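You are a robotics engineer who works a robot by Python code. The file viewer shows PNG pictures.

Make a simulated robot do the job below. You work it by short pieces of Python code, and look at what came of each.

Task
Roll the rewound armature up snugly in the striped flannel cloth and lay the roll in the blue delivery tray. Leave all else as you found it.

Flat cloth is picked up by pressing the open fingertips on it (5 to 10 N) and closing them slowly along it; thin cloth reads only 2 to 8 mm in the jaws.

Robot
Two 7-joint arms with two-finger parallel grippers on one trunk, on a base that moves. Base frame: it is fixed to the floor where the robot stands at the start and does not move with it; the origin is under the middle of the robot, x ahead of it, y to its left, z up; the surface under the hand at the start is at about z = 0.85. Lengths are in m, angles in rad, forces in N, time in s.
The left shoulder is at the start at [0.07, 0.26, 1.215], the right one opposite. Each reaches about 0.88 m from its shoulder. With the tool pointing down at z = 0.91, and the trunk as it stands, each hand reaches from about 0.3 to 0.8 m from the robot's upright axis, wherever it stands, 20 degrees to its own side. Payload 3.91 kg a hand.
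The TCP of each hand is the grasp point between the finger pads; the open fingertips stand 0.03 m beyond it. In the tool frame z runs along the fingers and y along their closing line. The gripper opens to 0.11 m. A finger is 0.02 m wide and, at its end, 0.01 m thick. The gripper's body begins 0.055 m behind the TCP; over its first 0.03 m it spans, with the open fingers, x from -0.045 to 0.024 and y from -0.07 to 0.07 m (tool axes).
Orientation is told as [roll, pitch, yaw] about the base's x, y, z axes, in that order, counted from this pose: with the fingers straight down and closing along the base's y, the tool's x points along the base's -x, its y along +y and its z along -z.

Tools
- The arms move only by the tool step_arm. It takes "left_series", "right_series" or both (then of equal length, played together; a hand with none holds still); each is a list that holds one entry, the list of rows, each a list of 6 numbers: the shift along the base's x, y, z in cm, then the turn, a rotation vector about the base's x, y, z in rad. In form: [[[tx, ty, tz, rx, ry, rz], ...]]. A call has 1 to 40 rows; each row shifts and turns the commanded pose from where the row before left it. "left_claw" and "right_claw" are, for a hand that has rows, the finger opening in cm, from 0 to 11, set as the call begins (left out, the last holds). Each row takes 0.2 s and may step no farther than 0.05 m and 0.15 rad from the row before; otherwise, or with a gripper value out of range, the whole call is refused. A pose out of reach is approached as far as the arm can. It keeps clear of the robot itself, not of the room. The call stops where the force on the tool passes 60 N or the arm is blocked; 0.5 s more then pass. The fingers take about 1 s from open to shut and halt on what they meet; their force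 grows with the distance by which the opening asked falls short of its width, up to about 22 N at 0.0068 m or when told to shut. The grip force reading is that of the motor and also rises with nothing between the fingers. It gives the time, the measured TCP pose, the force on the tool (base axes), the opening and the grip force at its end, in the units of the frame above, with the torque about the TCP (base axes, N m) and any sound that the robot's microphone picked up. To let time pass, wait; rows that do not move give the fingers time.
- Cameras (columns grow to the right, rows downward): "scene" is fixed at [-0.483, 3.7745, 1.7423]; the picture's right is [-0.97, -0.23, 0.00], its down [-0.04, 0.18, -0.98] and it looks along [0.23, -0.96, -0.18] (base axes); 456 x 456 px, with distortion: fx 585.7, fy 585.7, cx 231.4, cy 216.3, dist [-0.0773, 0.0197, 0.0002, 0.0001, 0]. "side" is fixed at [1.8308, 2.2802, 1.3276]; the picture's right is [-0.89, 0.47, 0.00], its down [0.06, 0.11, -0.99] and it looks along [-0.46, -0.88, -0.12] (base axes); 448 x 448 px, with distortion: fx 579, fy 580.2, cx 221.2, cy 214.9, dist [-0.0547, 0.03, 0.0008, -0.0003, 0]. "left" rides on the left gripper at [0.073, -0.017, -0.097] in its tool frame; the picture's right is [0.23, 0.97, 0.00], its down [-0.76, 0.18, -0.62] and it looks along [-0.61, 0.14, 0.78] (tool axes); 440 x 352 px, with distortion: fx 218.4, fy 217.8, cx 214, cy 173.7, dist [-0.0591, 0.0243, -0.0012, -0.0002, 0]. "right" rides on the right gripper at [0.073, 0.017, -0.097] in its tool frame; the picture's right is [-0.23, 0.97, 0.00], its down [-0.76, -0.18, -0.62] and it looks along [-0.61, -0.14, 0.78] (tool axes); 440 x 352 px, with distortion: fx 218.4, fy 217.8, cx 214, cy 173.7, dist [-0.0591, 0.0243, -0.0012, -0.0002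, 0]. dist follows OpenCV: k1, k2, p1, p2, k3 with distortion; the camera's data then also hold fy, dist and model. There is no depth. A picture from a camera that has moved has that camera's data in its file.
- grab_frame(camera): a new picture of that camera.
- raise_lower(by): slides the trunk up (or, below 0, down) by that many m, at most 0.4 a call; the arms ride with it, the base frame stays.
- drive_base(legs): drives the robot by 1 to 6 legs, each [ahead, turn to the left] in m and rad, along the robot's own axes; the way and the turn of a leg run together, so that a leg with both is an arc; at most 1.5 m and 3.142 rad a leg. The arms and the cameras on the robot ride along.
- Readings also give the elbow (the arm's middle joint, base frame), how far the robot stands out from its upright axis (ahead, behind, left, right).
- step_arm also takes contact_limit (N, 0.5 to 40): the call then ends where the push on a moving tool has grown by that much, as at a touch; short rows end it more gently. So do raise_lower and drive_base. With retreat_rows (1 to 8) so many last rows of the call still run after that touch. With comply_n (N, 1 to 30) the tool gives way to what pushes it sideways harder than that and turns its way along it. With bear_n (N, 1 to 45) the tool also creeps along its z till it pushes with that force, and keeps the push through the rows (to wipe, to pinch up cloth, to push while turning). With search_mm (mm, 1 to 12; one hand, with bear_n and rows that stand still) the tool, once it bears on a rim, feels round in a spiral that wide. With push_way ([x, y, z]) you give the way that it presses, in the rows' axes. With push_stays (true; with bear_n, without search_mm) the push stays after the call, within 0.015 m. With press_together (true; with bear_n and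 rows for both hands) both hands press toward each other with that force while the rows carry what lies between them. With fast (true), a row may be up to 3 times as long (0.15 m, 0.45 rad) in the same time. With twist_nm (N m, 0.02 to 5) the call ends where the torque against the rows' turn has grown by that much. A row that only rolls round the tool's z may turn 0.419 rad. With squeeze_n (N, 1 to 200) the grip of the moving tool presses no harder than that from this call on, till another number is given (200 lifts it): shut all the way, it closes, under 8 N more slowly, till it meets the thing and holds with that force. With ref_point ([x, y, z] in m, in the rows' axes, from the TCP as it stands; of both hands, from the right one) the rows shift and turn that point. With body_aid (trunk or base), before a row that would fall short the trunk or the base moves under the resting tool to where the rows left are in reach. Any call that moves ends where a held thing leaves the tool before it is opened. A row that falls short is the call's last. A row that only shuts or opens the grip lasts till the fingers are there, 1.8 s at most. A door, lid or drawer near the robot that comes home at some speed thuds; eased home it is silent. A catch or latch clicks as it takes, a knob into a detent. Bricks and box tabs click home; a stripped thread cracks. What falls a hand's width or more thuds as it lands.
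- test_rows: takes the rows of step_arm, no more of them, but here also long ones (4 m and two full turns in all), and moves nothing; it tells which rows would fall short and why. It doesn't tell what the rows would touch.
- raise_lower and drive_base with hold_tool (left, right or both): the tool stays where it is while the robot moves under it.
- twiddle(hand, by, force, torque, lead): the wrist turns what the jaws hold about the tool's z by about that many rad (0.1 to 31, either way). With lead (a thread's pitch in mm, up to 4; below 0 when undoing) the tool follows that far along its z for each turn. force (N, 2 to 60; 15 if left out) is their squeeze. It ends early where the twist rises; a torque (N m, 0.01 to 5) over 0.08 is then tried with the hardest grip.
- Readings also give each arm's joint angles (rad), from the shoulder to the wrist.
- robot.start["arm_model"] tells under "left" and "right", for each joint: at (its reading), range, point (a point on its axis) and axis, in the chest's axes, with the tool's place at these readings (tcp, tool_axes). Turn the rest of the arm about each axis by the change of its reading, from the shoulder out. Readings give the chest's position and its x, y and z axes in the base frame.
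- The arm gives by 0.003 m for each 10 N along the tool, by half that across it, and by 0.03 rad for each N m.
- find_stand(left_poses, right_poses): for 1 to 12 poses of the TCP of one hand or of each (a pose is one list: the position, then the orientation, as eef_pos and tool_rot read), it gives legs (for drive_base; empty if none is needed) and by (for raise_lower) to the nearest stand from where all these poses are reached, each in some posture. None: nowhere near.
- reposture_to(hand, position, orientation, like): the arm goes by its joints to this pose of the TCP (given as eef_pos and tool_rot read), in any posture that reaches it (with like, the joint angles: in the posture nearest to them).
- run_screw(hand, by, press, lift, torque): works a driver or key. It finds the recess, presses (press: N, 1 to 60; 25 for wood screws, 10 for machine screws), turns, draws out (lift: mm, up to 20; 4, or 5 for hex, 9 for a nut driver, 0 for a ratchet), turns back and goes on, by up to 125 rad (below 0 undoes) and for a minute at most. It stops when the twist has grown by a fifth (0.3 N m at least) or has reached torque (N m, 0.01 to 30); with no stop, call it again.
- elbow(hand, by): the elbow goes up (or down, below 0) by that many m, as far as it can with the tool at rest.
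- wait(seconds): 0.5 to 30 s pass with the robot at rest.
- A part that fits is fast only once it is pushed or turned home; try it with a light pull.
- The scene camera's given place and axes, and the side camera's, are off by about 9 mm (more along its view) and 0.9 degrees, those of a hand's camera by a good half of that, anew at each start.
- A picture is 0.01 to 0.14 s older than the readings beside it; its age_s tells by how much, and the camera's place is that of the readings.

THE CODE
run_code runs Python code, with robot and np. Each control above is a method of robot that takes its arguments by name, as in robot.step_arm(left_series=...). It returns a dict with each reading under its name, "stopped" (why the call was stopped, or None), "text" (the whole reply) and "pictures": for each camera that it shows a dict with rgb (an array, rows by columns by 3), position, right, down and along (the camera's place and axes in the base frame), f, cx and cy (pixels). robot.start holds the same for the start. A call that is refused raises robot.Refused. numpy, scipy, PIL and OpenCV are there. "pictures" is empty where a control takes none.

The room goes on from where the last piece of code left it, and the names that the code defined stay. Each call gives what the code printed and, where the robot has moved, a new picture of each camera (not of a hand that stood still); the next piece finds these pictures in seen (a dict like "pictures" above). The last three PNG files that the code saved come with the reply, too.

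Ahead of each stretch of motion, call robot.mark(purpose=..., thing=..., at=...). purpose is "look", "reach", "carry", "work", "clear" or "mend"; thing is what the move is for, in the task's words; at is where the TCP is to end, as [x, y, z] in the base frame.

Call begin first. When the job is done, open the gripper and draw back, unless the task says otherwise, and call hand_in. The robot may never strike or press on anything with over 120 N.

Request:
begin()

```text
The code runs in /workdir/runs/start0.
clock: 0.0
left_eef_pos: [0.5233, -0.0743, 1.1011]
left_tool_rot: [-0.001, 0.0, 0.001]
left_ft_force: [0.0, -0.3, 0.1]
left_torque: [-0.02, 0.01, -0.05]
left_finger_gap: 0.11
left_gripper_force: 0.0
left_joint angles: [2.251, -0.3, -2.217, 1.314, -0.855, 0.831, -3.005]
left_elbow: [0.3603, 0.1246, 1.4251]
right_eef_pos: [0.3792, -0.4665, 1.066]
right_tool_rot: [0.001, 0.001, 0.001]
right_ft_force: [-0.1, 1.0, 1.3]
right_torque: [0.02, -0.01, 0.01]
right_finger_gap: 0.1101
right_gripper_force: 0.0
right_joint angles: [-0.305, 2.337, 0.037, 2.189, -0.855, 0.391, 2.475]
right_elbow: [0.1808, -0.53, 1.458]
trunk travel left (down, up): [-0.725, 0.215]
robot x, y, heading: [-0.0026, 0.0021, 0.001]
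stands out: [0.57, 0.284, 0.331, 0.615]
chest position: [-0.0002, -0.001, 1.2155]
chest axes: [[1.0, 0.0, -0.0002], [0.0, 1.0, 0.0003], [0.0002, -0.0003, 1.0]]
at 0 s; pictures: scene, right, left, side
```

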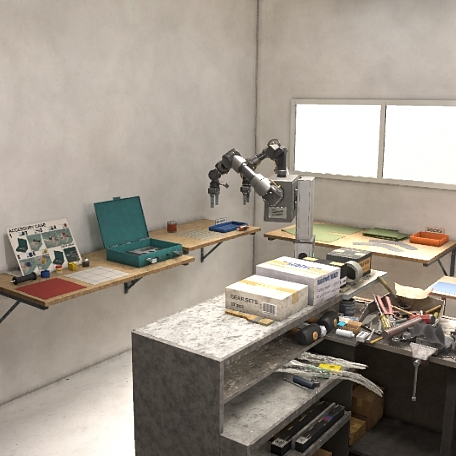

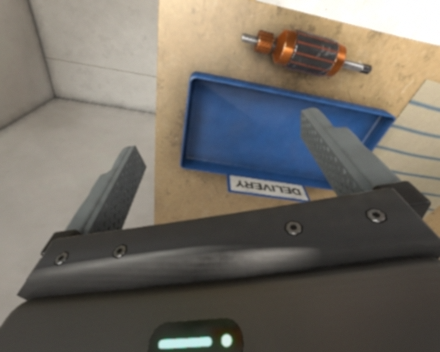

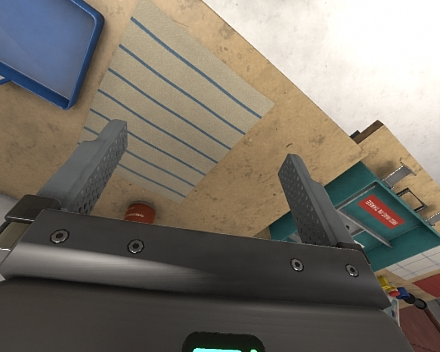

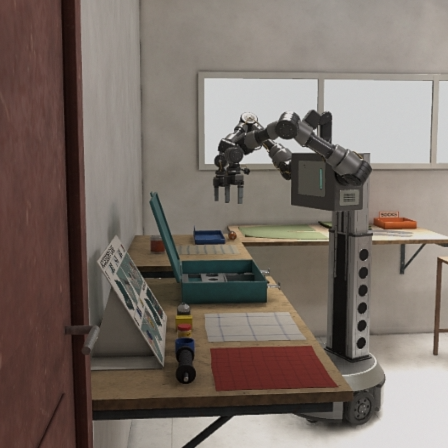

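```python
from PIL import Image
import cv2, json
S=robot.start
print(S.keys())
for k,p in S['pictures'].items():
    print(k,{a:(b if a!='rgb' else b.shape) for a,b in p.items()})
print(S['arm_model'])
def up(p,name,s=3,box=None):
    im=Image.fromarray(np.asarray(p['rgb']).astype(np.uint8))
    if box: im=im.crop(box)
    im=im.resize((int(im.width*s),int(im.height*s)),Image.LANCZOS); im.save(name)
up(S['pictures']['left'],'l.png',3)
up(S['pictures']['right'],'r.png',3)
up(S['pictures']['side'],'s.png',6,(120,150,300,300))
```

```text
dict_keys(['stopped', 'text', 'clock', 'left_eef_pos', 'left_tool_rot', 'left_ft_force', 'left_torque', 'left_finger_gap', 'left_gripper_force', 'left_joint angles', 'left_elbow', 'right_eef_pos', 'right_tool_rot', 'right_ft_force', 'right_torque', 'right_finger_gap', 'right_gripper_force', 'right_joint angles', 'right_elbow', 'trunk travel left (down, up)', 'robot x, y, heading', 'stands out', 'chest position', 'chest axes', 'pictures', 'arm_model'])
scene {'position': array([-0.483 ,  3.7745,  1.7423]), 'right': array([-0.9728, -0.2317,  0.    ]), 'down': array([-0.0418,  0.1754, -0.9836]), 'along': array([ 0.2279, -0.9568, -0.1803]), 'f': 585.7, 'cx': 231.4, 'cy': 216.3, 'fy': 585.7, 'dist': array([-0.0773,  0.0197,  0.0002,  0.0001,  0.    ]), 'model': 'radial', 'age_s': 0.045, 'rgb': (456, 456, 3)}
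right {'position': array([ 0.3044, -0.4491,  1.1609]), 'right': array([ 2.271e-01,  9.738e-01, -1.000e-04]), 'down': array([ 0.7624, -0.1778,  0.6223]), 'along': array([ 0.606 , -0.1414, -0.7829]), 'f': 218.4, 'cx': 214.0, 'cy': 173.7, 'fy': 217.8, 'dist': array([-0.0591,  0.0243, -0.0012, -0.0002,  0.    ]), 'model': 'radial', 'age_s': 0.017, 'rgb': (352, 440, 3)}
left {'position': array([ 0.4475, -0.0919,  1.2001]), 'right': array([-2.279e-01,  9.737e-01,  6.000e-04]), 'down': array([0.7615, 0.1778, 0.6233]), 'along': array([ 0.6068,  0.1425, -0.782 ]), 'f': 218.4, 'cx': 214.0, 'cy': 173.7, 'fy': 217.8, 'dist': array([-0.0591,  0.0243, -0.0012, -0.0002,  0.    ]), 'model': 'radial', 'age_s': 0.034, 'rgb': (352, 440, 3)}
side {'position': array([1.8308, 2.2802, 1.3276]), 'right': array([-0.8852,  0.4652,  0.    ]), 'down': array([ 0.0566,  0.1078, -0.9926]), 'along': array([-0.4618, -0.8786, -0.1217]), 'f': 579.0, 'cx': 221.2, 'cy': 214.9, 'fy': 580.2, 'dist': array([-0.0547,  0.03  ,  0.0008, -0.0003,  0.    ]), 'model': 'radial', 'age_s': 0.043, 'rgb': (448, 448, 3)}
{'left': {'at': [2.25217, -0.29985, -2.21604, 1.31336, -0.85486, 0.83078, -3.00563], 'range': [[-1.15192, 2.96706], [-0.40143, 2.56563], [-2.56563, 2.56563], [0.03491, 2.51327], [-1.46608, 1.46608], [-2.00713, 2.00713], [-3.00197, 3.00197]], 'point': [[0.0698, 0.1881, 0.0], [0.0698, 0.2605, 0.0], [0.154, 0.227, 0.0683], [0.3566, 0.1251, 0.2087], [0.4651, -0.0665, 0.129], [0.5218, -0.0743, 0.0768], [0.5218, -0.0743, 0.0218]], 'axis': [[0.0, -1.0, 0.0003], [-0.63, 0.0002, 0.7766], [-0.742, 0.2952, -0.6019], [0.6413, 0.5745, -0.5087], [-0.6678, 0.0912, -0.7388], [0.1357, 0.9907, -0.0004], [-0.0003, 0.0004, 1.0]], 'slides': [False, False, False, False, False, False, False], 'tcp': [0.5219, -0.0744, -0.1132],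 'tool_axes': [[-1.0, 0.0002, -0.0003], [0.0002, 1.0, -0.0004], [0.0003, -0.0004, -1.0]]}, 'right': {'at': [-0.30508, 2.33769, 0.03735, 2.18812, -0.85469, 0.3906, 2.47453], 'range': [[-1.15192, 2.96706], [-0.40143, 2.56563], [-2.56563, 2.56563], [0.03491, 2.51327], [-1.46608, 1.46608], [-2.00713, 2.00713], [-3.00197, 3.00197]], 'point': [[0.0698, -0.1875, 0.0001], [0.0698, -0.2598, 0.0002], [0.0935, -0.3415, 0.0753], [0.1785, -0.5314, 0.2422], [0.3549, -0.4476, 0.1131], [0.3781, -0.4659, 0.0414], [0.3781, -0.4659, -0.0136]], 'axis': [[0.0, -1.0, 0.0003], [-0.9539, 0.0001, 0.3003], [0.2083, -0.7199, 0.6621], [0.1805, 0.6936, 0.6974], [0.7263, -0.5721, 0.3811], [0.6188, 0.7855, -0.0001], [0.0002, -0.0003, -1.0]], 'slides': [False, False, False, False, False, False, False], 'tcp': [0.3782, -0.4659, -0.1486], 'tool_axes': [[-1.0, 0.0001, -0.0002], [0.0001, 1.0, -0.0003], [0.0002, -0.0003, -1.0]]}}
at 0 s; pictures: l.png, r.png, s.png
```

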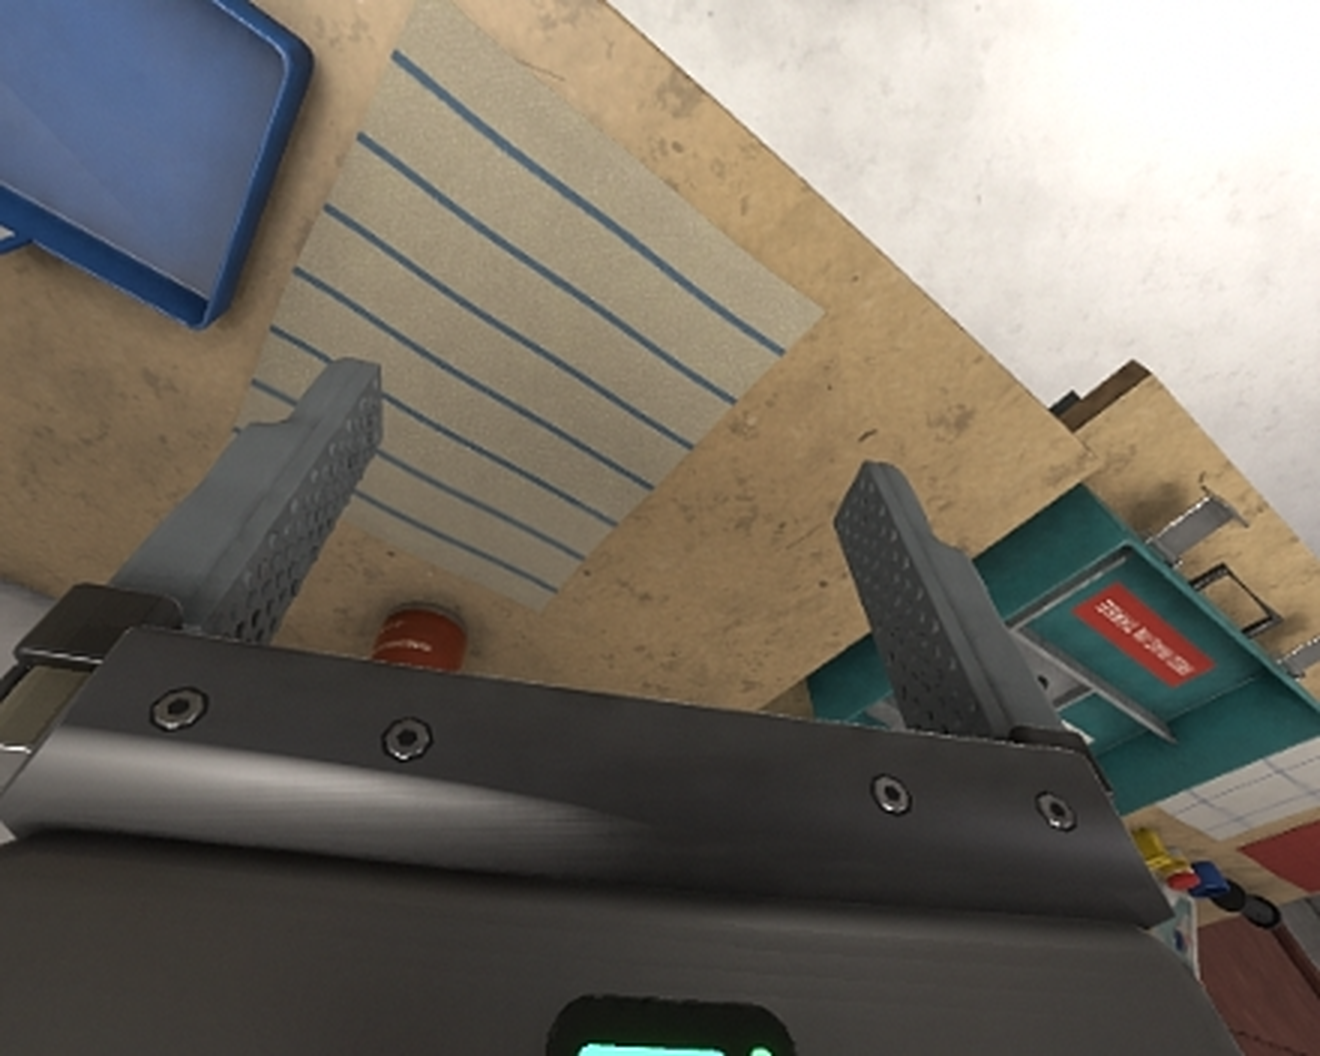

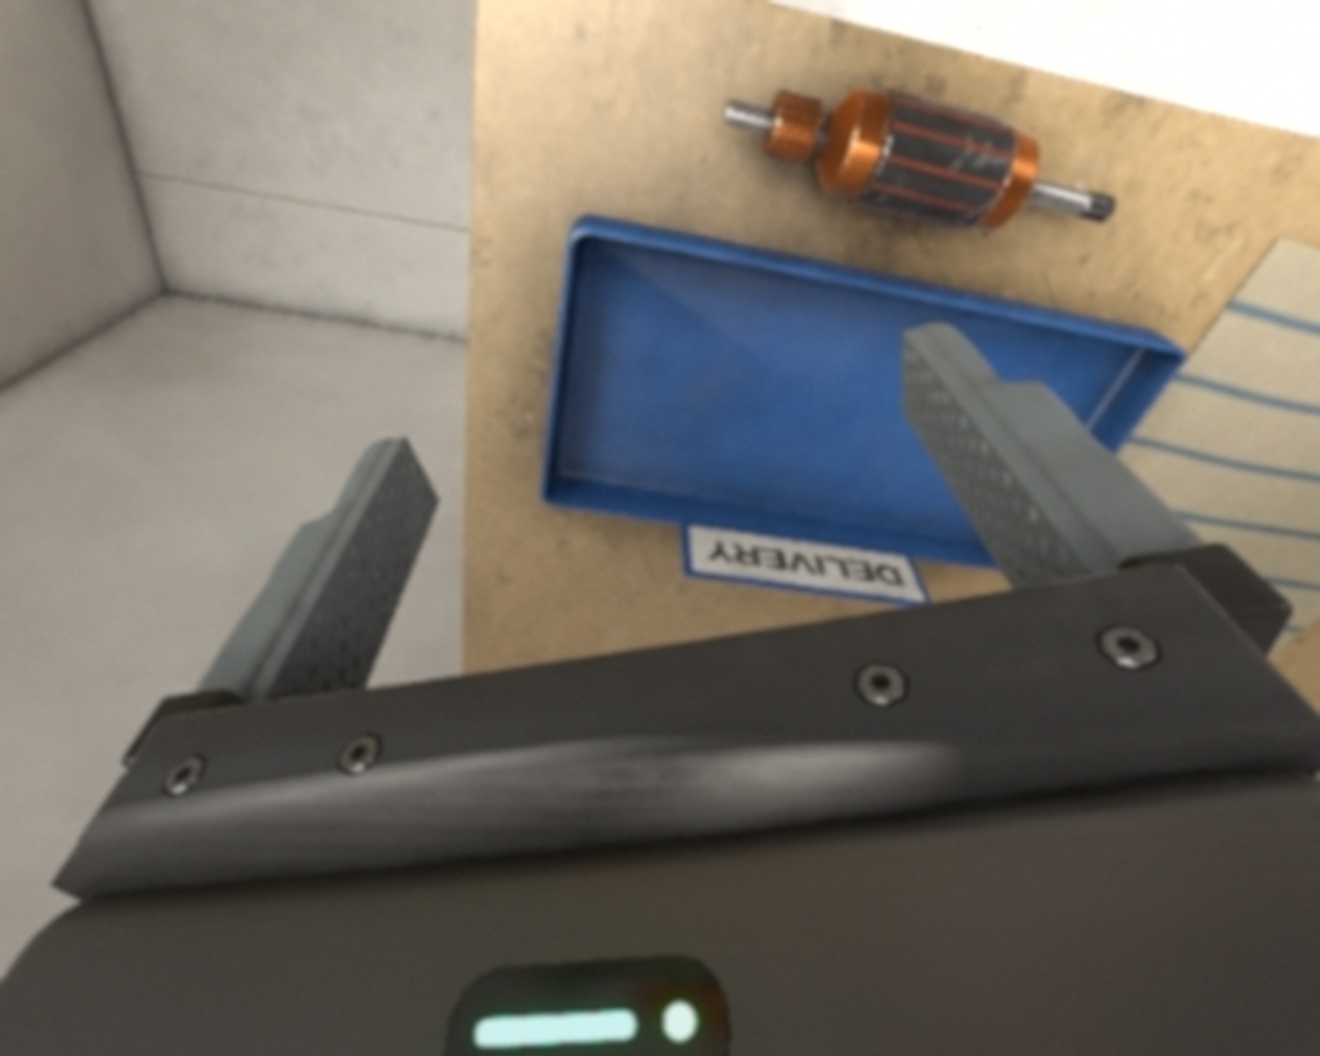

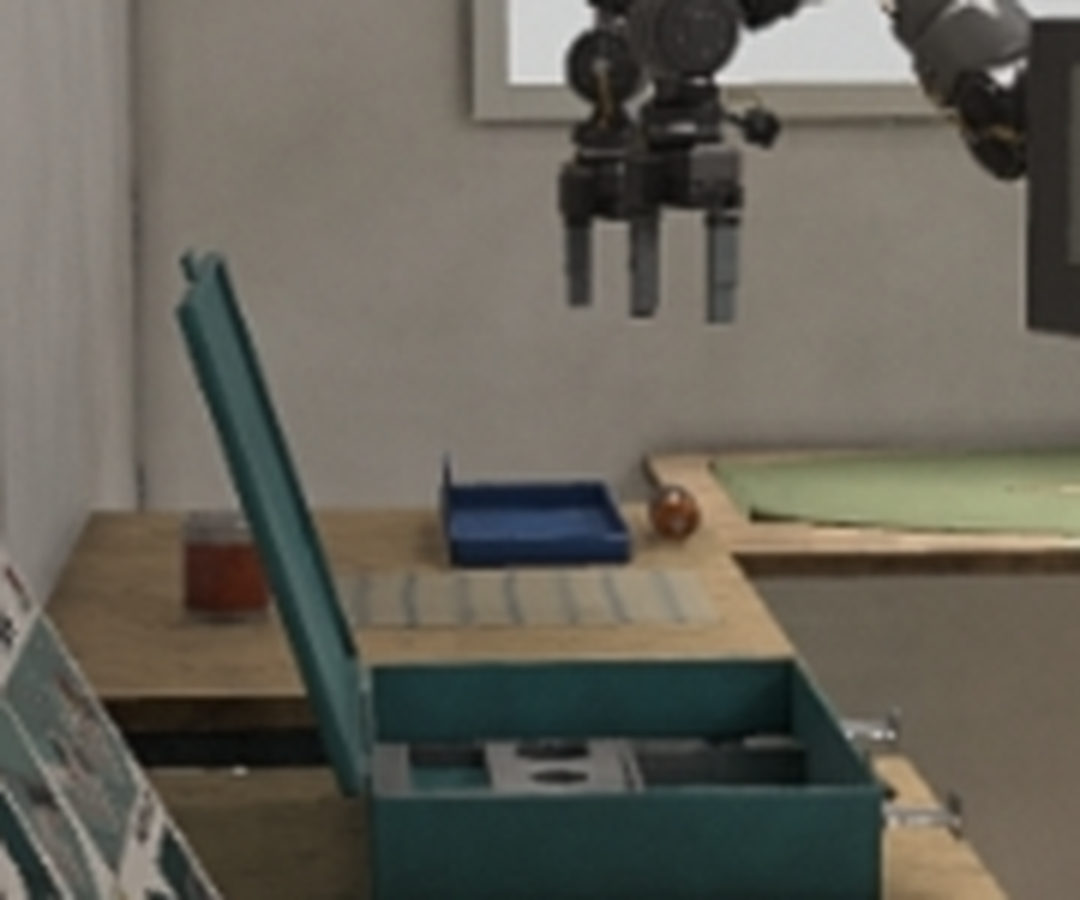

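```python
def K_of(p): return np.array([[p['f'],0,p['cx']],[0,p.get('fy',p['f']),p['cy']],[0,0,1.]])
def Rm(p): return np.array([p['right'],p['down'],p['along']],float)
def ray(p,u,v):
    n=cv2.undistortPoints(np.array([[[u,v]]],float),K_of(p),np.array(p['dist'],float))[0,0]
    d=Rm(p).T@np.array([n[0],n[1],1.]); return d/np.linalg.norm(d)
def hit(p,u,v,z=0.85):
    d=ray(p,u,v); o=np.array(p['position'],float); return o+d*(z-o[2])/d[2]
def proj(p,P):
    P=np.atleast_2d(np.array(P,float)); c=(P-np.array(p['position']))@Rm(p).T
    x=c[:,0]/c[:,2]; y=c[:,1]/c[:,2]; k1,k2,p1,p2,k3=p['dist']
    r2=x*x+y*y; f=1+k1*r2+k2*r2*r2+k3*r2**3
    xd=x*f+2*p1*x*y+p2*(r2+2*x*x); yd=y*f+p1*(r2+2*y*y)+2*p2*x*y
    uv=np.stack([p['f']*xd+p['cx'],p.get('fy',p['f'])*yd+p['cy']],1)
    uv[(c[:,2]<=0.01)|(r2>4)]=-1e4
    return uv
def tri(obs):
    A=np.zeros((3,3));b=np.zeros(3)
    for p,u,v in obs:
        d=ray(p,u,v);M=np.eye(3)-np.outer(d,d);A+=M;b+=M@np.array(p['position'])
    X=np.linalg.solve(A,b)
    return X,[np.linalg.norm(np.cross(X-np.array(p['position']),ray(p,u,v))) for p,u,v in obs]
def topdown(p,z=0.85,xr=(0.2,0.9),yr=(-0.7,0.3),res=0.001,name=None,grid=0.05):
    xs=np.arange(xr[1],xr[0],-res); ys=np.arange(yr[1],yr[0],-res)
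    X,Y=np.meshgrid(xs,ys,indexing='ij')
    uv=proj(p,np.stack([X.ravel(),Y.ravel(),np.full(X.size,z)],1)).astype(np.float32)
    im=cv2.remap(np.asarray(p['rgb']).astype(np.uint8),uv[:,0].reshape(X.shape),uv[:,1].reshape(X.shape),cv2.INTER_CUBIC)
    im=np.ascontiguousarray(im)
    if grid:
        ov=im.copy()
        for x in np.arange(np.ceil(xr[0]/grid)*grid,xr[1],grid):
            r=int(round((xr[1]-x)/res)); cv2.line(ov,(0,r),(im.shape[1],r),(255,255,0),1); cv2.putText(im,'%.2f'%x,(2,r-2),0,0.4,(255,0,0),1); cv2.putText(ov,'%.2f'%x,(2,r-2),0,0.4,(255,0,0),1)
        for y in np.arange(np.ceil(yr[0]/grid)*grid,yr[1],grid):
            c=int(round((yr[1]-y)/res)); cv2.line(ov,(c,0),(c,im.shape[0]),(255,255,0),1); cv2.putText(im,'%.2f'%y,(c+2,12),0,0.4,(255,0,0),1); cv2.putText(ov,'%.2f'%y,(c+2,12),0,0.4,(255,0,0),1)
        im=cv2.addWeighted(im,0.65,ov,0.35,0)
    if name: Image.fromarray(im).save(name)
    return im
P0=S['pictures']
topdown(P0['left'],name='tl.png');topdown(P0['right'],name='tr.png')
up(P0['scene'],'s.png',8,(140,170,290,270))
```

```text
at 0 s; pictures: tl.png, tr.png, s.png
```

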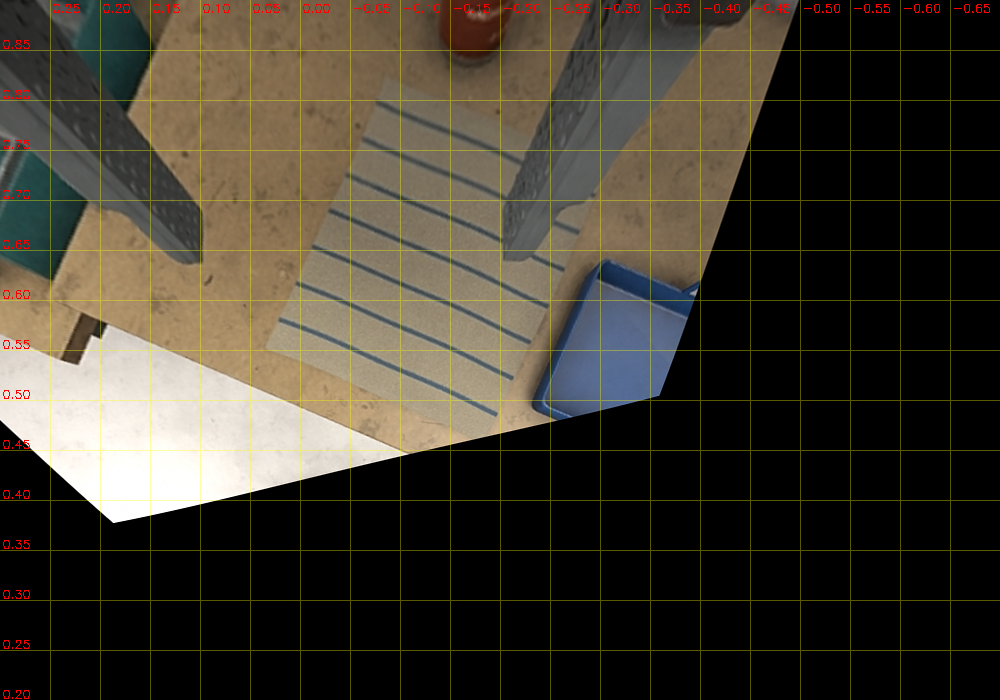

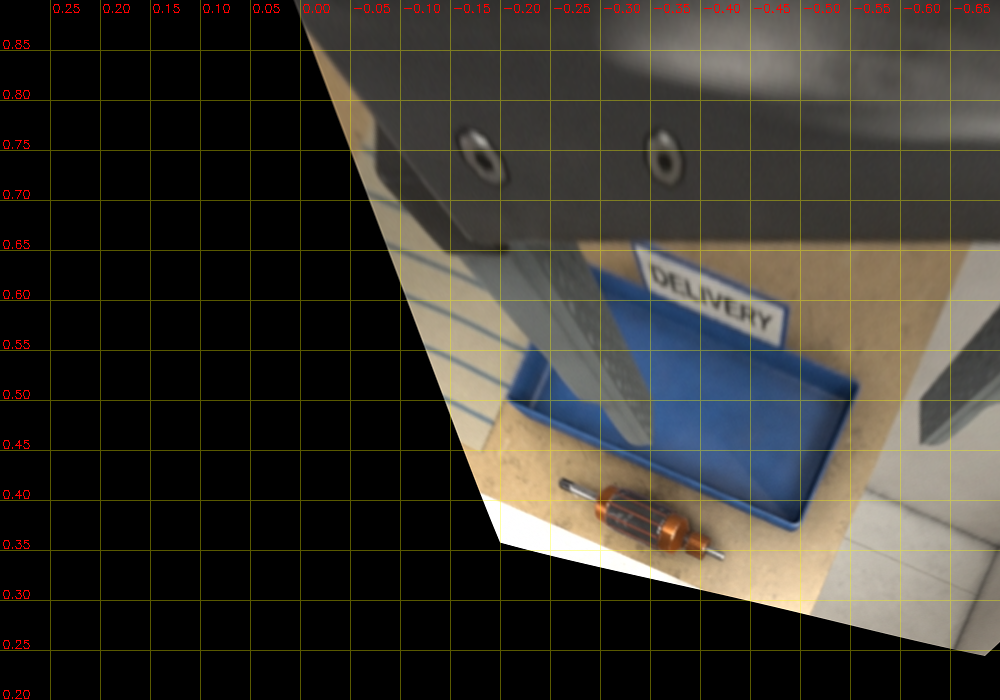

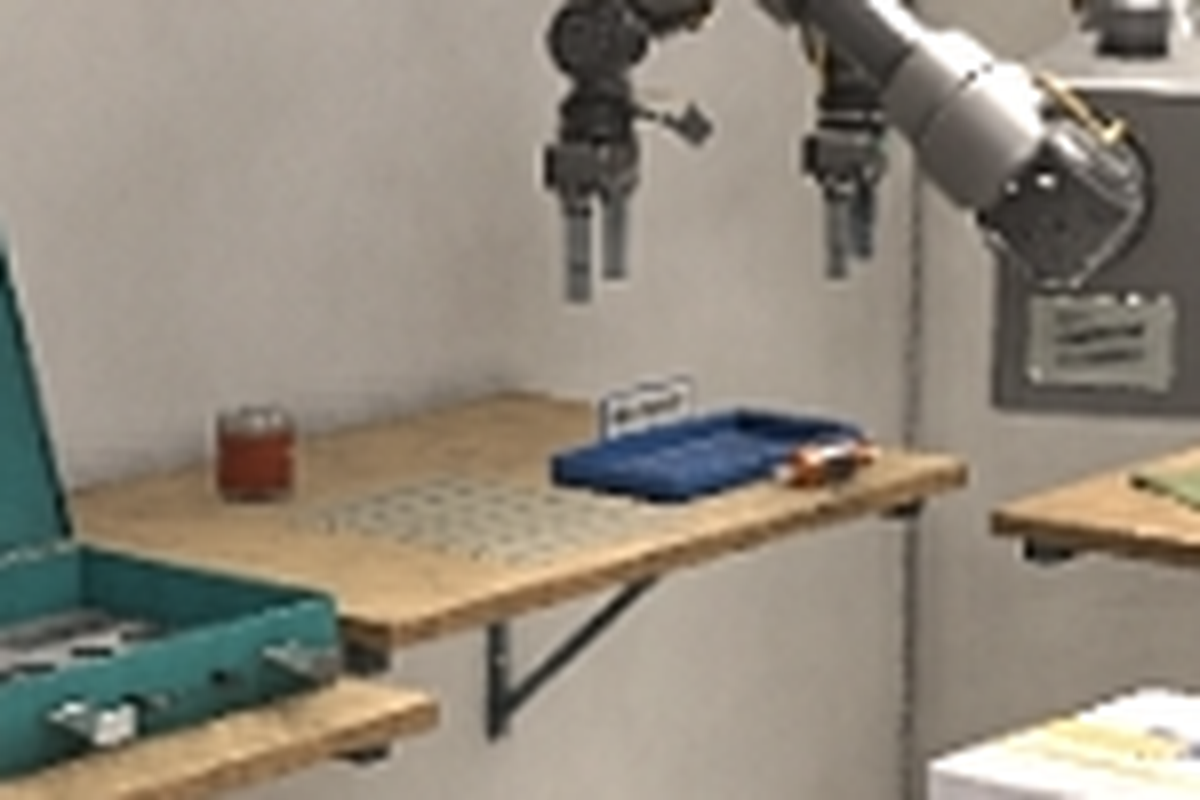

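```python
np.set_printoptions(precision=4,suppress=True)
L=P0['left'];R=P0['right']
def px3(u,v,s=3,o=(0,0)): return ((u+0.5)/s-0.5+o[0],(v+0.5)/s-0.5+o[1])
for n,(u,v) in dict(nl=(826,313),fl=(541,611),s1l=(783,353),s1r=(394,53),s2r=(359,135),s3r=(325,206),s4r=(294,269),s7l=(557,592),e1=(610,0),e2=(1095,460)).items():
    print(n,hit(L,*px3(u,v)))
for n,(u,v) in dict(nr=(1281,238),s1r=(1230,302),e1=(772,3),e2=(1319,135)).items():
    print('R',n,hit(R,*px3(u,v)))
print(tri([(L,*px3(394,53)),(R,*px3(1230,302))]))
for z in (0.868,0.87,0.872):
    a=hit(R,*px3(726,113),z);b=hit(R,*px3(1113,208),z);print(z,a,b,np.linalg.norm(a-b),np.degrees(np.arctan2(*(b-a)[[1,0]])))
# fingertip check
for p,pos in ((L,S['left_eef_pos']),(R,S['right_eef_pos'])):
    pos=np.array(pos)
    pts=[pos+np.array([x,y,-0.03]) for y in(-0.055,0.055) for x in(-0.01,0.01)]
    print((proj(p,pts)+0.5)*3-0.5)
up(R,'r.png',8,(230,10,390,100))
up(L,'l.png',6,(70,0,290,210))
topdown(R,z=0.87,xr=(0.3,0.46),yr=(-0.46,-0.22),res=0.0002,name='tr.png',grid=0.02)
```

```text
nl [0.5532 0.0362 0.85  ]
fl [ 0.8224 -0.0845  0.85  ]
s1l [0.5809 0.0214 0.85  ]
s1r [ 0.4854 -0.1959  0.85  ]
s2r [ 0.5218 -0.2119  0.85  ]
s3r [ 0.5579 -0.2294  0.85  ]
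s4r [ 0.5939 -0.2475  0.85  ]
s7l [ 0.7991 -0.0755  0.85  ]
e1 [ 0.4459 -0.1064  0.85  ]
e2 [0.6022 0.2464 0.85  ]
R nr [ 0.4486 -0.1794  0.85  ]
R s1r [ 0.4761 -0.1928  0.85  ]
R e1 [ 0.3116 -0.4007  0.85  ]
R e2 [ 0.4067 -0.1801  0.85  ]
(array([ 0.4809, -0.1938,  0.8502]), [np.float64(0.00480327237173174), np.float64(0.004803272371731628)])
0.868 [ 0.3414 -0.4248  0.868 ] [ 0.4109 -0.2699  0.868 ] 0.1697725708802669 65.8302887814716
0.87 [ 0.3412 -0.425   0.87  ] [ 0.4102 -0.2711  0.87  ] 0.16861331809173652 65.8302887814716
0.872 [ 0.3409 -0.4251  0.872 ] [ 0.4095 -0.2724  0.872 ] 0.16745406530320622 65.83028878147158
[[396.683  345.6785]
 [396.3478 426.662 ]
 [882.1102 447.4166]
 [846.7091 513.4258]]
[[396.8948 454.003 ]
 [433.6163 521.1997]
 [895.4032 350.2848]
 [895.179  433.0428]]
at 0 s; pictures: r.png, l.png, tr.png
```

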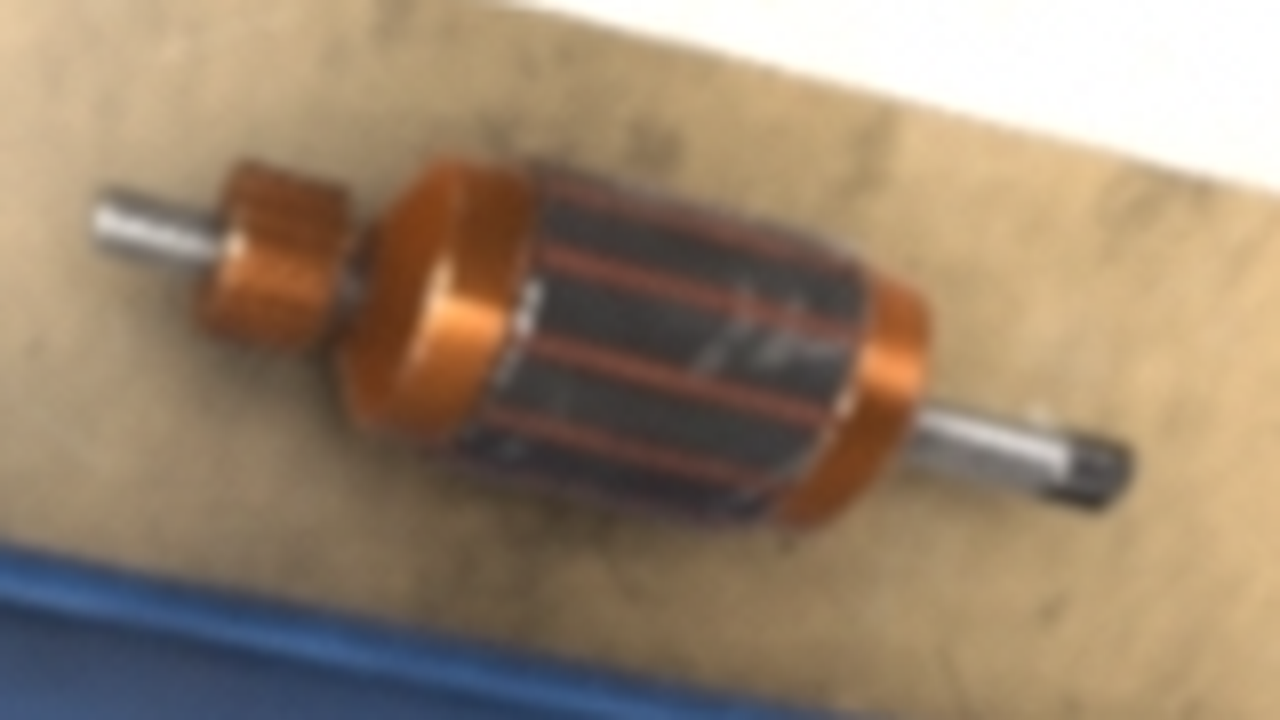

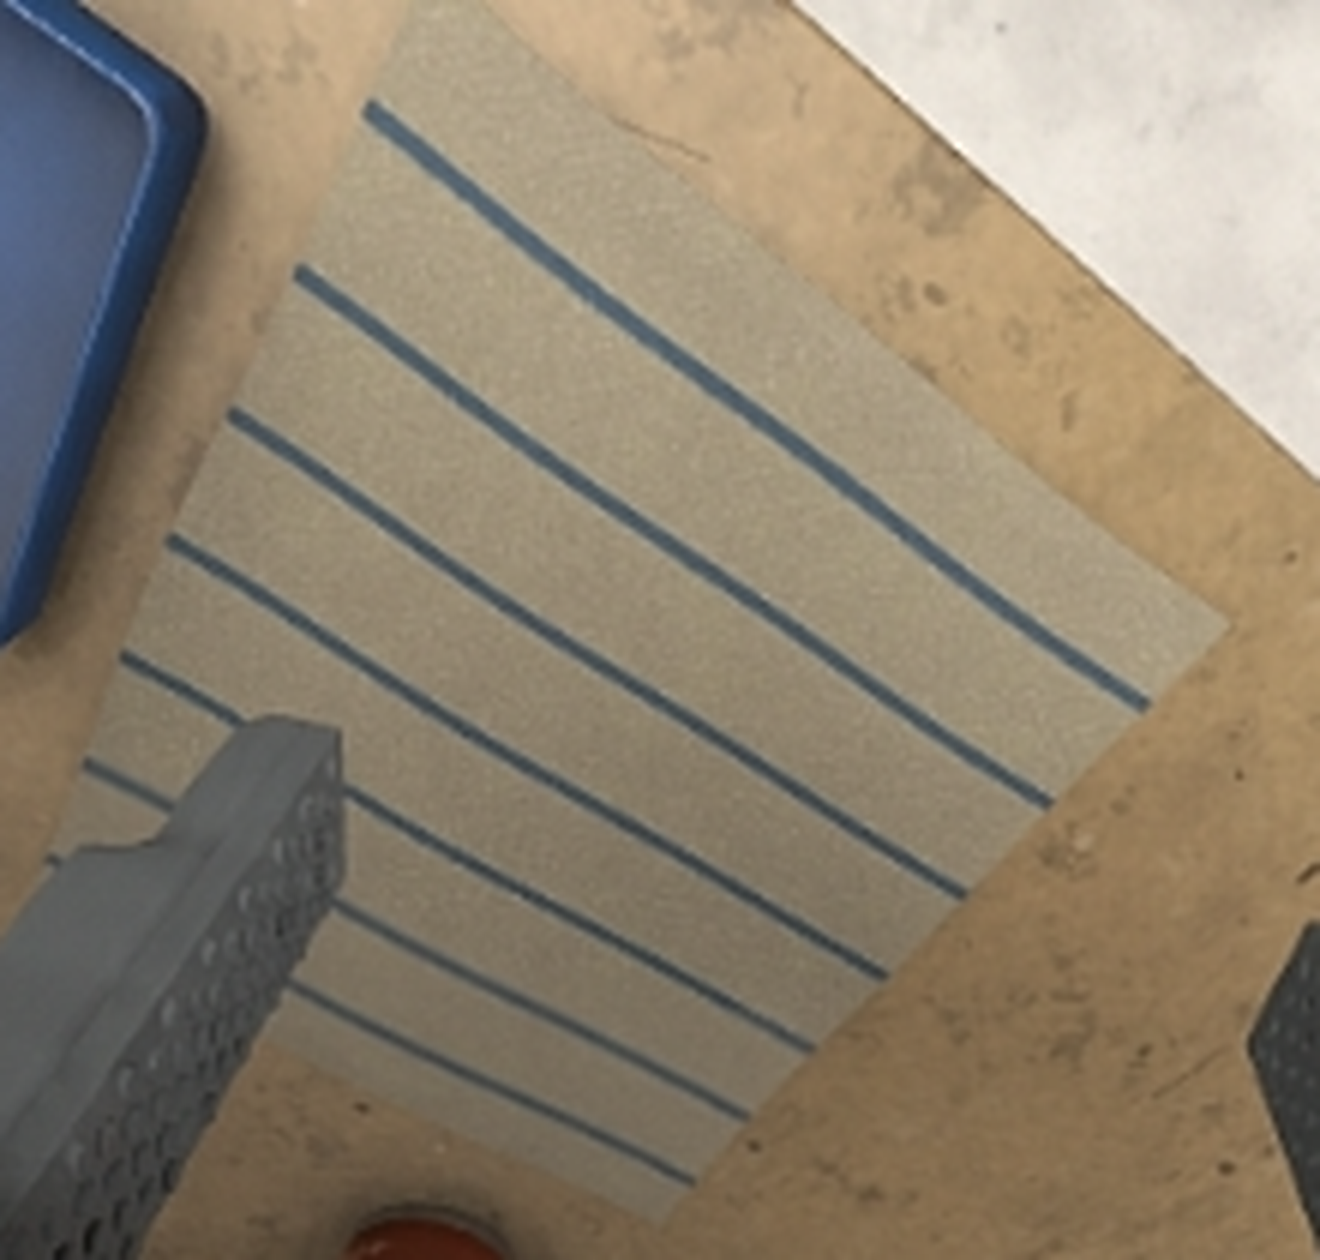

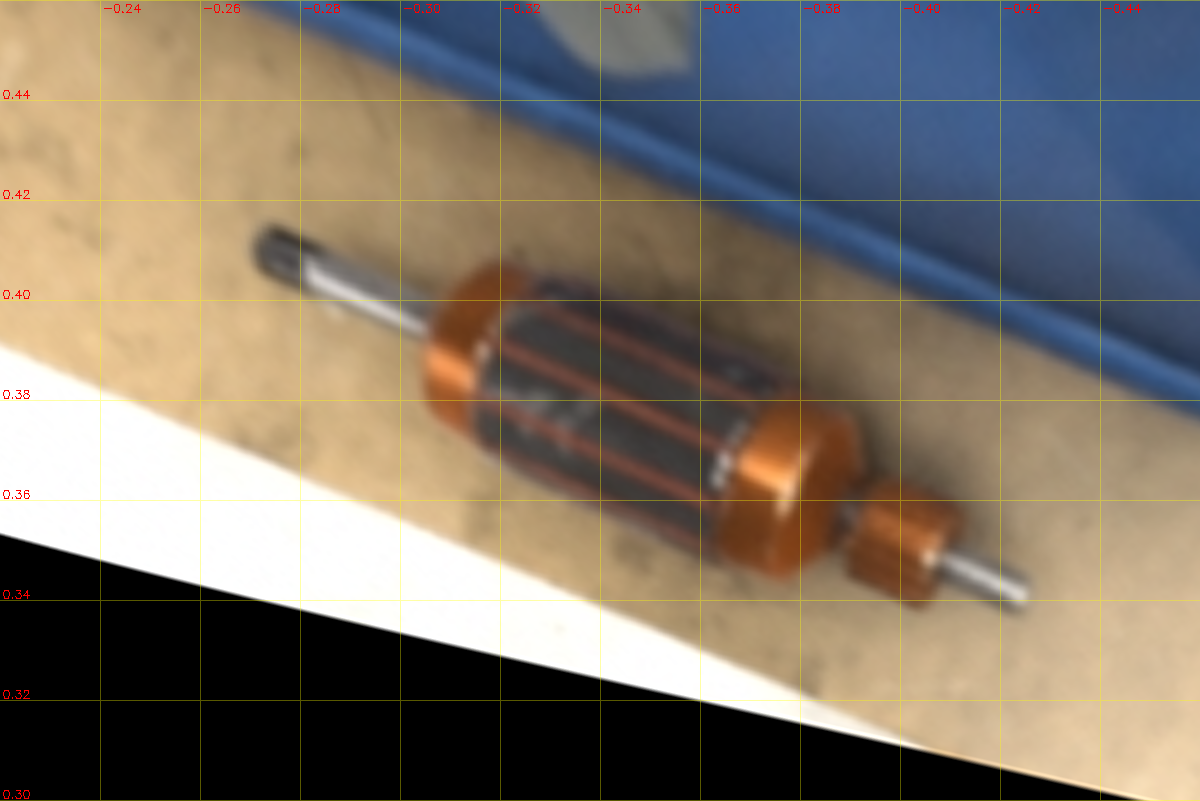

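```python
from scipy.spatial.transform import Rotation as Rot, Slerp
TH=np.radians(-23.8)
U=np.array([np.cos(TH),np.sin(TH),0]);V=np.array([-np.sin(TH),np.cos(TH),0]);Z=np.array([0,0,1.])
O=np.array([0.501,-0.0717,0.0])
def B(u,v,z): return O+u*U+v*V+z*Z
def toB(P): P=np.array(P)-O; return np.array([P@U,P@V,P[2]])
def RR(rpy): return Rot.from_euler('xyz',rpy)
def yawR(deg): return Rot.from_euler('z',np.radians(deg))
last=dict(S)
def pose(h): return np.array(last[h+'_eef_pos'],float),RR(last[h+'_tool_rot'])
def rows_from(p0,r0,wps):
    rows=[];p,r=p0,r0
    for q,s in wps:
        rows.append([float(x) for x in list((q-p)*100)+list((s*r.inv()).as_rotvec())]);p,r=q,s
    return rows
def line(p0,r0,p1,r1,n=None,dmax=0.04,amax=0.13,ease=True,rv=None):
    rv=(r1*r0.inv()).as_rotvec() if rv is None else np.array(rv)
    k=1.35 if ease else 1
    if n is None: n=int(max(2,np.ceil(k*np.linalg.norm(p1-p0)/dmax),np.ceil(k*np.linalg.norm(rv)/amax)))
    out=[]
    for i in range(1,n+1):
        t=i/n
        if ease: t=0.4*t+0.6*(3*t*t-2*t**3)
        out.append((p0+(p1-p0)*t,Rot.from_rotvec(rv*t)*r0))
    return out
def show(r,hs=('left','right')):
    print('stopped:',r['stopped'],'t',r['clock'])
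    for h in hs:
        print(h,'pos',np.array(r[h+'_eef_pos']),'B',toB(r[h+'_eef_pos']),'rot',np.degrees(r[h+'_tool_rot']).round(1),'F',r[h+'_ft_force'],'T',r[h+'_torque'],'gap',r[h+'_finger_gap'],'gf',r[h+'_gripper_force'])
        print('   q',r[h+'_joint angles'],'elb',r[h+'_elbow'])
def go(left=None,right=None,**kw):
    global last
    a={}
    n=max(len(x) for x in (left,right) if x)
    for h,w in (('left',left),('right',right)):
        if w:
            rows=rows_from(*pose(h),w); rows+= [[0.]*6]*(n-len(rows)); a[h+'_series']=[rows]
    r=robot.step_arm(**a,**kw); last=r; return r
def test(left=None,right=None):
    a={}
    n=max(len(x) for x in (left,right) if x)
    for h,w in (('left',left),('right',right)):
        if w:
            rows=rows_from(*pose(h),w); rows+= [[0.]*6]*(n-len(rows)); a[h+'_series']=[rows]
    r=robot.test_rows(**a); print(r['text']); return r
A0=np.array([0.3765,-0.3465,0.87])
RY=yawR(66.2); LY=yawR(-113.8)
wr=line(*pose('right'),A0+[0,0,0.085],yawR(65.8))
wl=line(*pose('left'),B(0.03,0.2,1.0),LY)
print(len(wr),len(wl))
test(right=wr); test(left=wl)
wl2=line(*pose('left'),B(0.03,0.2,1.0),LY,rv=[0,0,np.radians(246.2)],n=40)
test(left=wl2)
for z in (0.875,0.88,0.885):
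    print(z,[toB(hit(R,*px3(u,v),z)) for u,v in ((580,218),(1186,352),(543,497))],[toB(hit(L,*px3(u,v),z)) for u,v in ((296,55),(205,325))])
print(toB(A0))
```

```text
12 21
every row is in reach
left hand would fall short: row 3, 4, 5, 6, 7, 8, 9, 10, 11, 12, 13, 14, 15, 16, 17, 18, 19, 20, 21 (row 3: the arm would meet the robot's body; short by 0.005 m and 0.052 rad; another posture of the arm reaches the last pose; with body_aid the robot looks for a place from which the rows are in reach)
every row is in reach
0.875 [array([ 0.0436, -0.4375,  0.875 ]), array([ 0.0468, -0.1485,  0.875 ]), array([ 0.1887, -0.439 ,  0.875 ])] [array([ 0.055 , -0.1467,  0.875 ]), array([ 0.1983, -0.1459,  0.875 ])]
0.88 [array([ 0.0423, -0.4373,  0.88  ]), array([ 0.0455, -0.1533,  0.88  ]), array([ 0.1849, -0.4388,  0.88  ])] [array([ 0.0536, -0.1451,  0.88  ]), array([ 0.1947, -0.1443,  0.88  ])]
0.885 [array([ 0.0411, -0.4371,  0.885 ]), array([ 0.0442, -0.1581,  0.885 ]), array([ 0.1811, -0.4385,  0.885 ])] [array([ 0.0521, -0.1434,  0.885 ]), array([ 0.191 , -0.1426,  0.885 ])]
[-0.003  -0.3017  0.87  ]
at 0 s; pictures: scene, side
```

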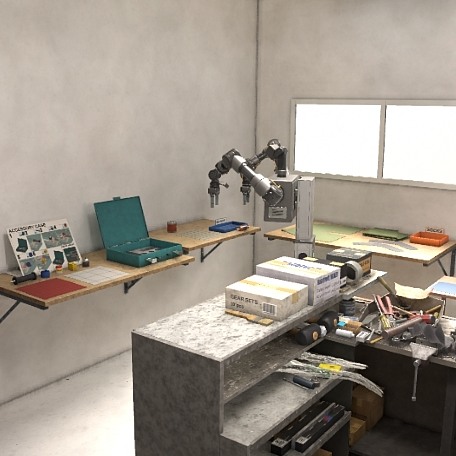

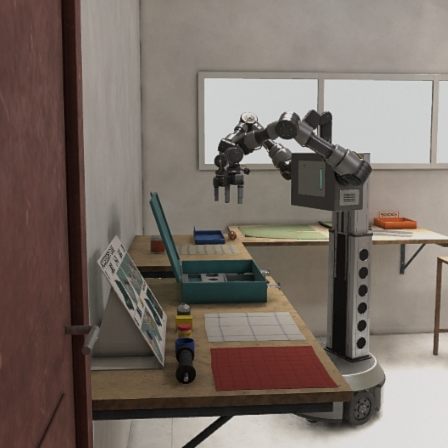

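```python
wl=line(*pose('left'),B(0.05,0.17,1.05),LY,rv=[0,0,np.radians(246.2)],n=38,ease=False)
wr=line(*pose('right'),A0+[0,0,0.075],yawR(65.8),n=38)
test(left=wl,right=wr)
robot.mark(purpose='reach',thing='rewound armature',at=[0.3765,-0.3465,0.885])
r=go(left=wl,right=wr,right_claw=5.7)
show(r); print(r['text'])
P1=r['pictures']; print(P1.keys())
```

```text
every row is in reach
stopped: None t 8.3
left pos [0.6141 0.0623 1.0521] B [0.0494 0.1682 1.0521] rot [  -0.1   -0.2 -113.8] F [0.0, 0.6, -0.3] T [0.04, 0.01, 0.0] gap 0.11 gf 0.1
   q [1.979, -0.04, -2.107, 1.122, -1.246, 0.604, 0.737] elb [0.4229, 0.2172, 1.3496]
right pos [ 0.3752 -0.346   0.9453] B [-0.0044 -0.3017  0.9453] rot [ 0.1  0.  65.7] F [0.0, -0.5, 1.1] T [0.04, -0.01, -0.01] gap 0.0566 gf 0.1
   q [-0.897, 2.405, 0.466, 2.36, -0.813, -0.035, 1.752] elb [0.3161, -0.5037, 1.3696]
clock: 8.3
left_eef_pos: [0.6141, 0.0623, 1.0521]
left_tool_rot: [-0.001, -0.003, -1.986]
left_ft_force: [0.0, 0.6, -0.3]
left_torque: [0.04, 0.01, 0.0]
left_finger_gap: 0.11
left_gripper_force: 0.1
left_joint angles: [1.979, -0.04, -2.107, 1.122, -1.246, 0.604, 0.737]
left_elbow: [0.4229, 0.2172, 1.3496]
right_eef_pos: [0.3752, -0.346, 0.9453]
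right_tool_rot: [0.002, 0.0, 1.147]
right_ft_force: [0.0, -0.5, 1.1]
right_torque: [0.04, -0.01, -0.01]
right_finger_gap: 0.0566
right_gripper_force: 0.1
right_joint angles: [-0.897, 2.405, 0.466, 2.36, -0.813, -0.035, 1.752]
right_elbow: [0.3161, -0.5037, 1.3696]
left joints allow a turn about the tool's z of: [4.014, -2.269]
right joints allow a turn about the tool's z of: [1.222, -4.712]
trunk travel left (down, up): [-0.725, 0.215]
robot x, y, heading: [-0.0026, 0.0021, 0.001]
stands out: [0.682, 0.284, 0.325, 0.584]
chest position: [-0.0002, -0.001, 1.2152]
chest axes: [[1.0, 0.0, -0.0002], [0.0, 1.0, 0.0002], [0.0002, -0.0002, 1.0]]
dict_keys([])
at 8 s; pictures: scene, right, left, side
```

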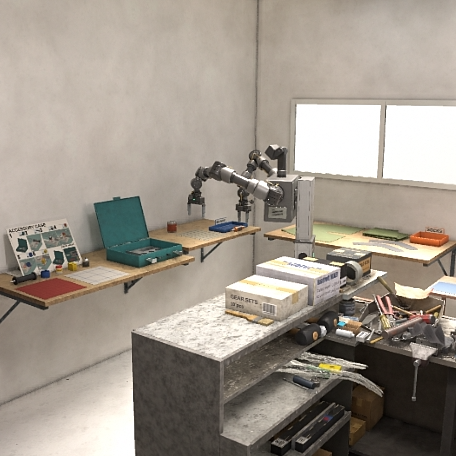

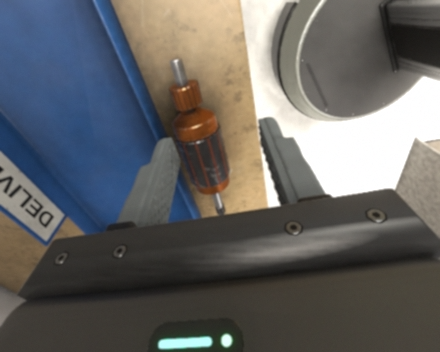

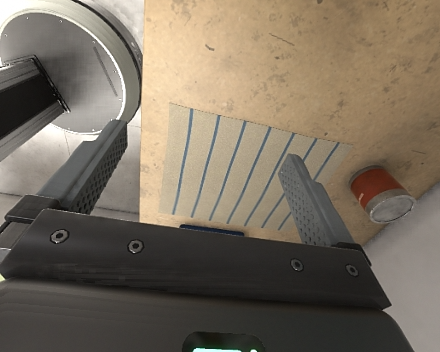

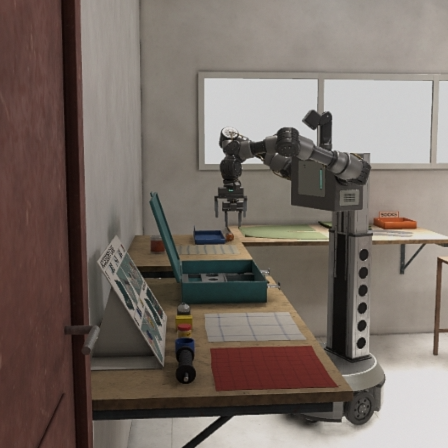

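```python
P1=dict(seen)
def topB(p,z=0.85,ur=(-0.05,0.35),vr=(-0.2,0.2),res=0.0004,name=None,grid=0.02):
    us=np.arange(ur[1],ur[0],-res); vs=np.arange(vr[1],vr[0],-res)
    A,Bv=np.meshgrid(us,vs,indexing='ij')
    P=O+A.ravel()[:,None]*U+Bv.ravel()[:,None]*V+z*Z
    uv=proj(p,P).astype(np.float32)
    im=np.ascontiguousarray(cv2.remap(np.asarray(p['rgb']).astype(np.uint8),uv[:,0].reshape(A.shape),uv[:,1].reshape(A.shape),cv2.INTER_CUBIC))
    if grid:
        ov=im.copy()
        xs=np.arange(np.ceil(ur[0]/grid)*grid,ur[1],grid); ys=np.arange(np.ceil(vr[0]/grid)*grid,vr[1],grid)
        for x in xs:
            r=int(round((ur[1]-x)/res)); cv2.line(ov,(0,r),(im.shape[1],r),(255,255,0),1)
        for y in ys:
            c=int(round((vr[1]-y)/res)); cv2.line(ov,(c,0),(c,im.shape[0]),(255,255,0),1)
        im=cv2.addWeighted(im,0.75,ov,0.25,0)
        for x in xs: cv2.putText(im,'%.2f'%x,(2,int(round((ur[1]-x)/res))-2),0,0.4,(255,0,0),1)
        for y in ys: cv2.putText(im,'%.2f'%y,(int(round((vr[1]-y)/res))+2,12),0,0.4,(255,0,0),1)
    if name: Image.fromarray(im).save(name)
    return im
topB(P1['left'],name='a.png')
topB(P1['right'],z=0.8705,ur=(-0.07,0.09),vr=(-0.42,-0.18),res=0.0002,grid=0.01,name='b.png')
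up(P1['right'],'c.png',6,(130,40,310,230))
```

```text
at 8 s; pictures: a.png, b.png, c.png
```

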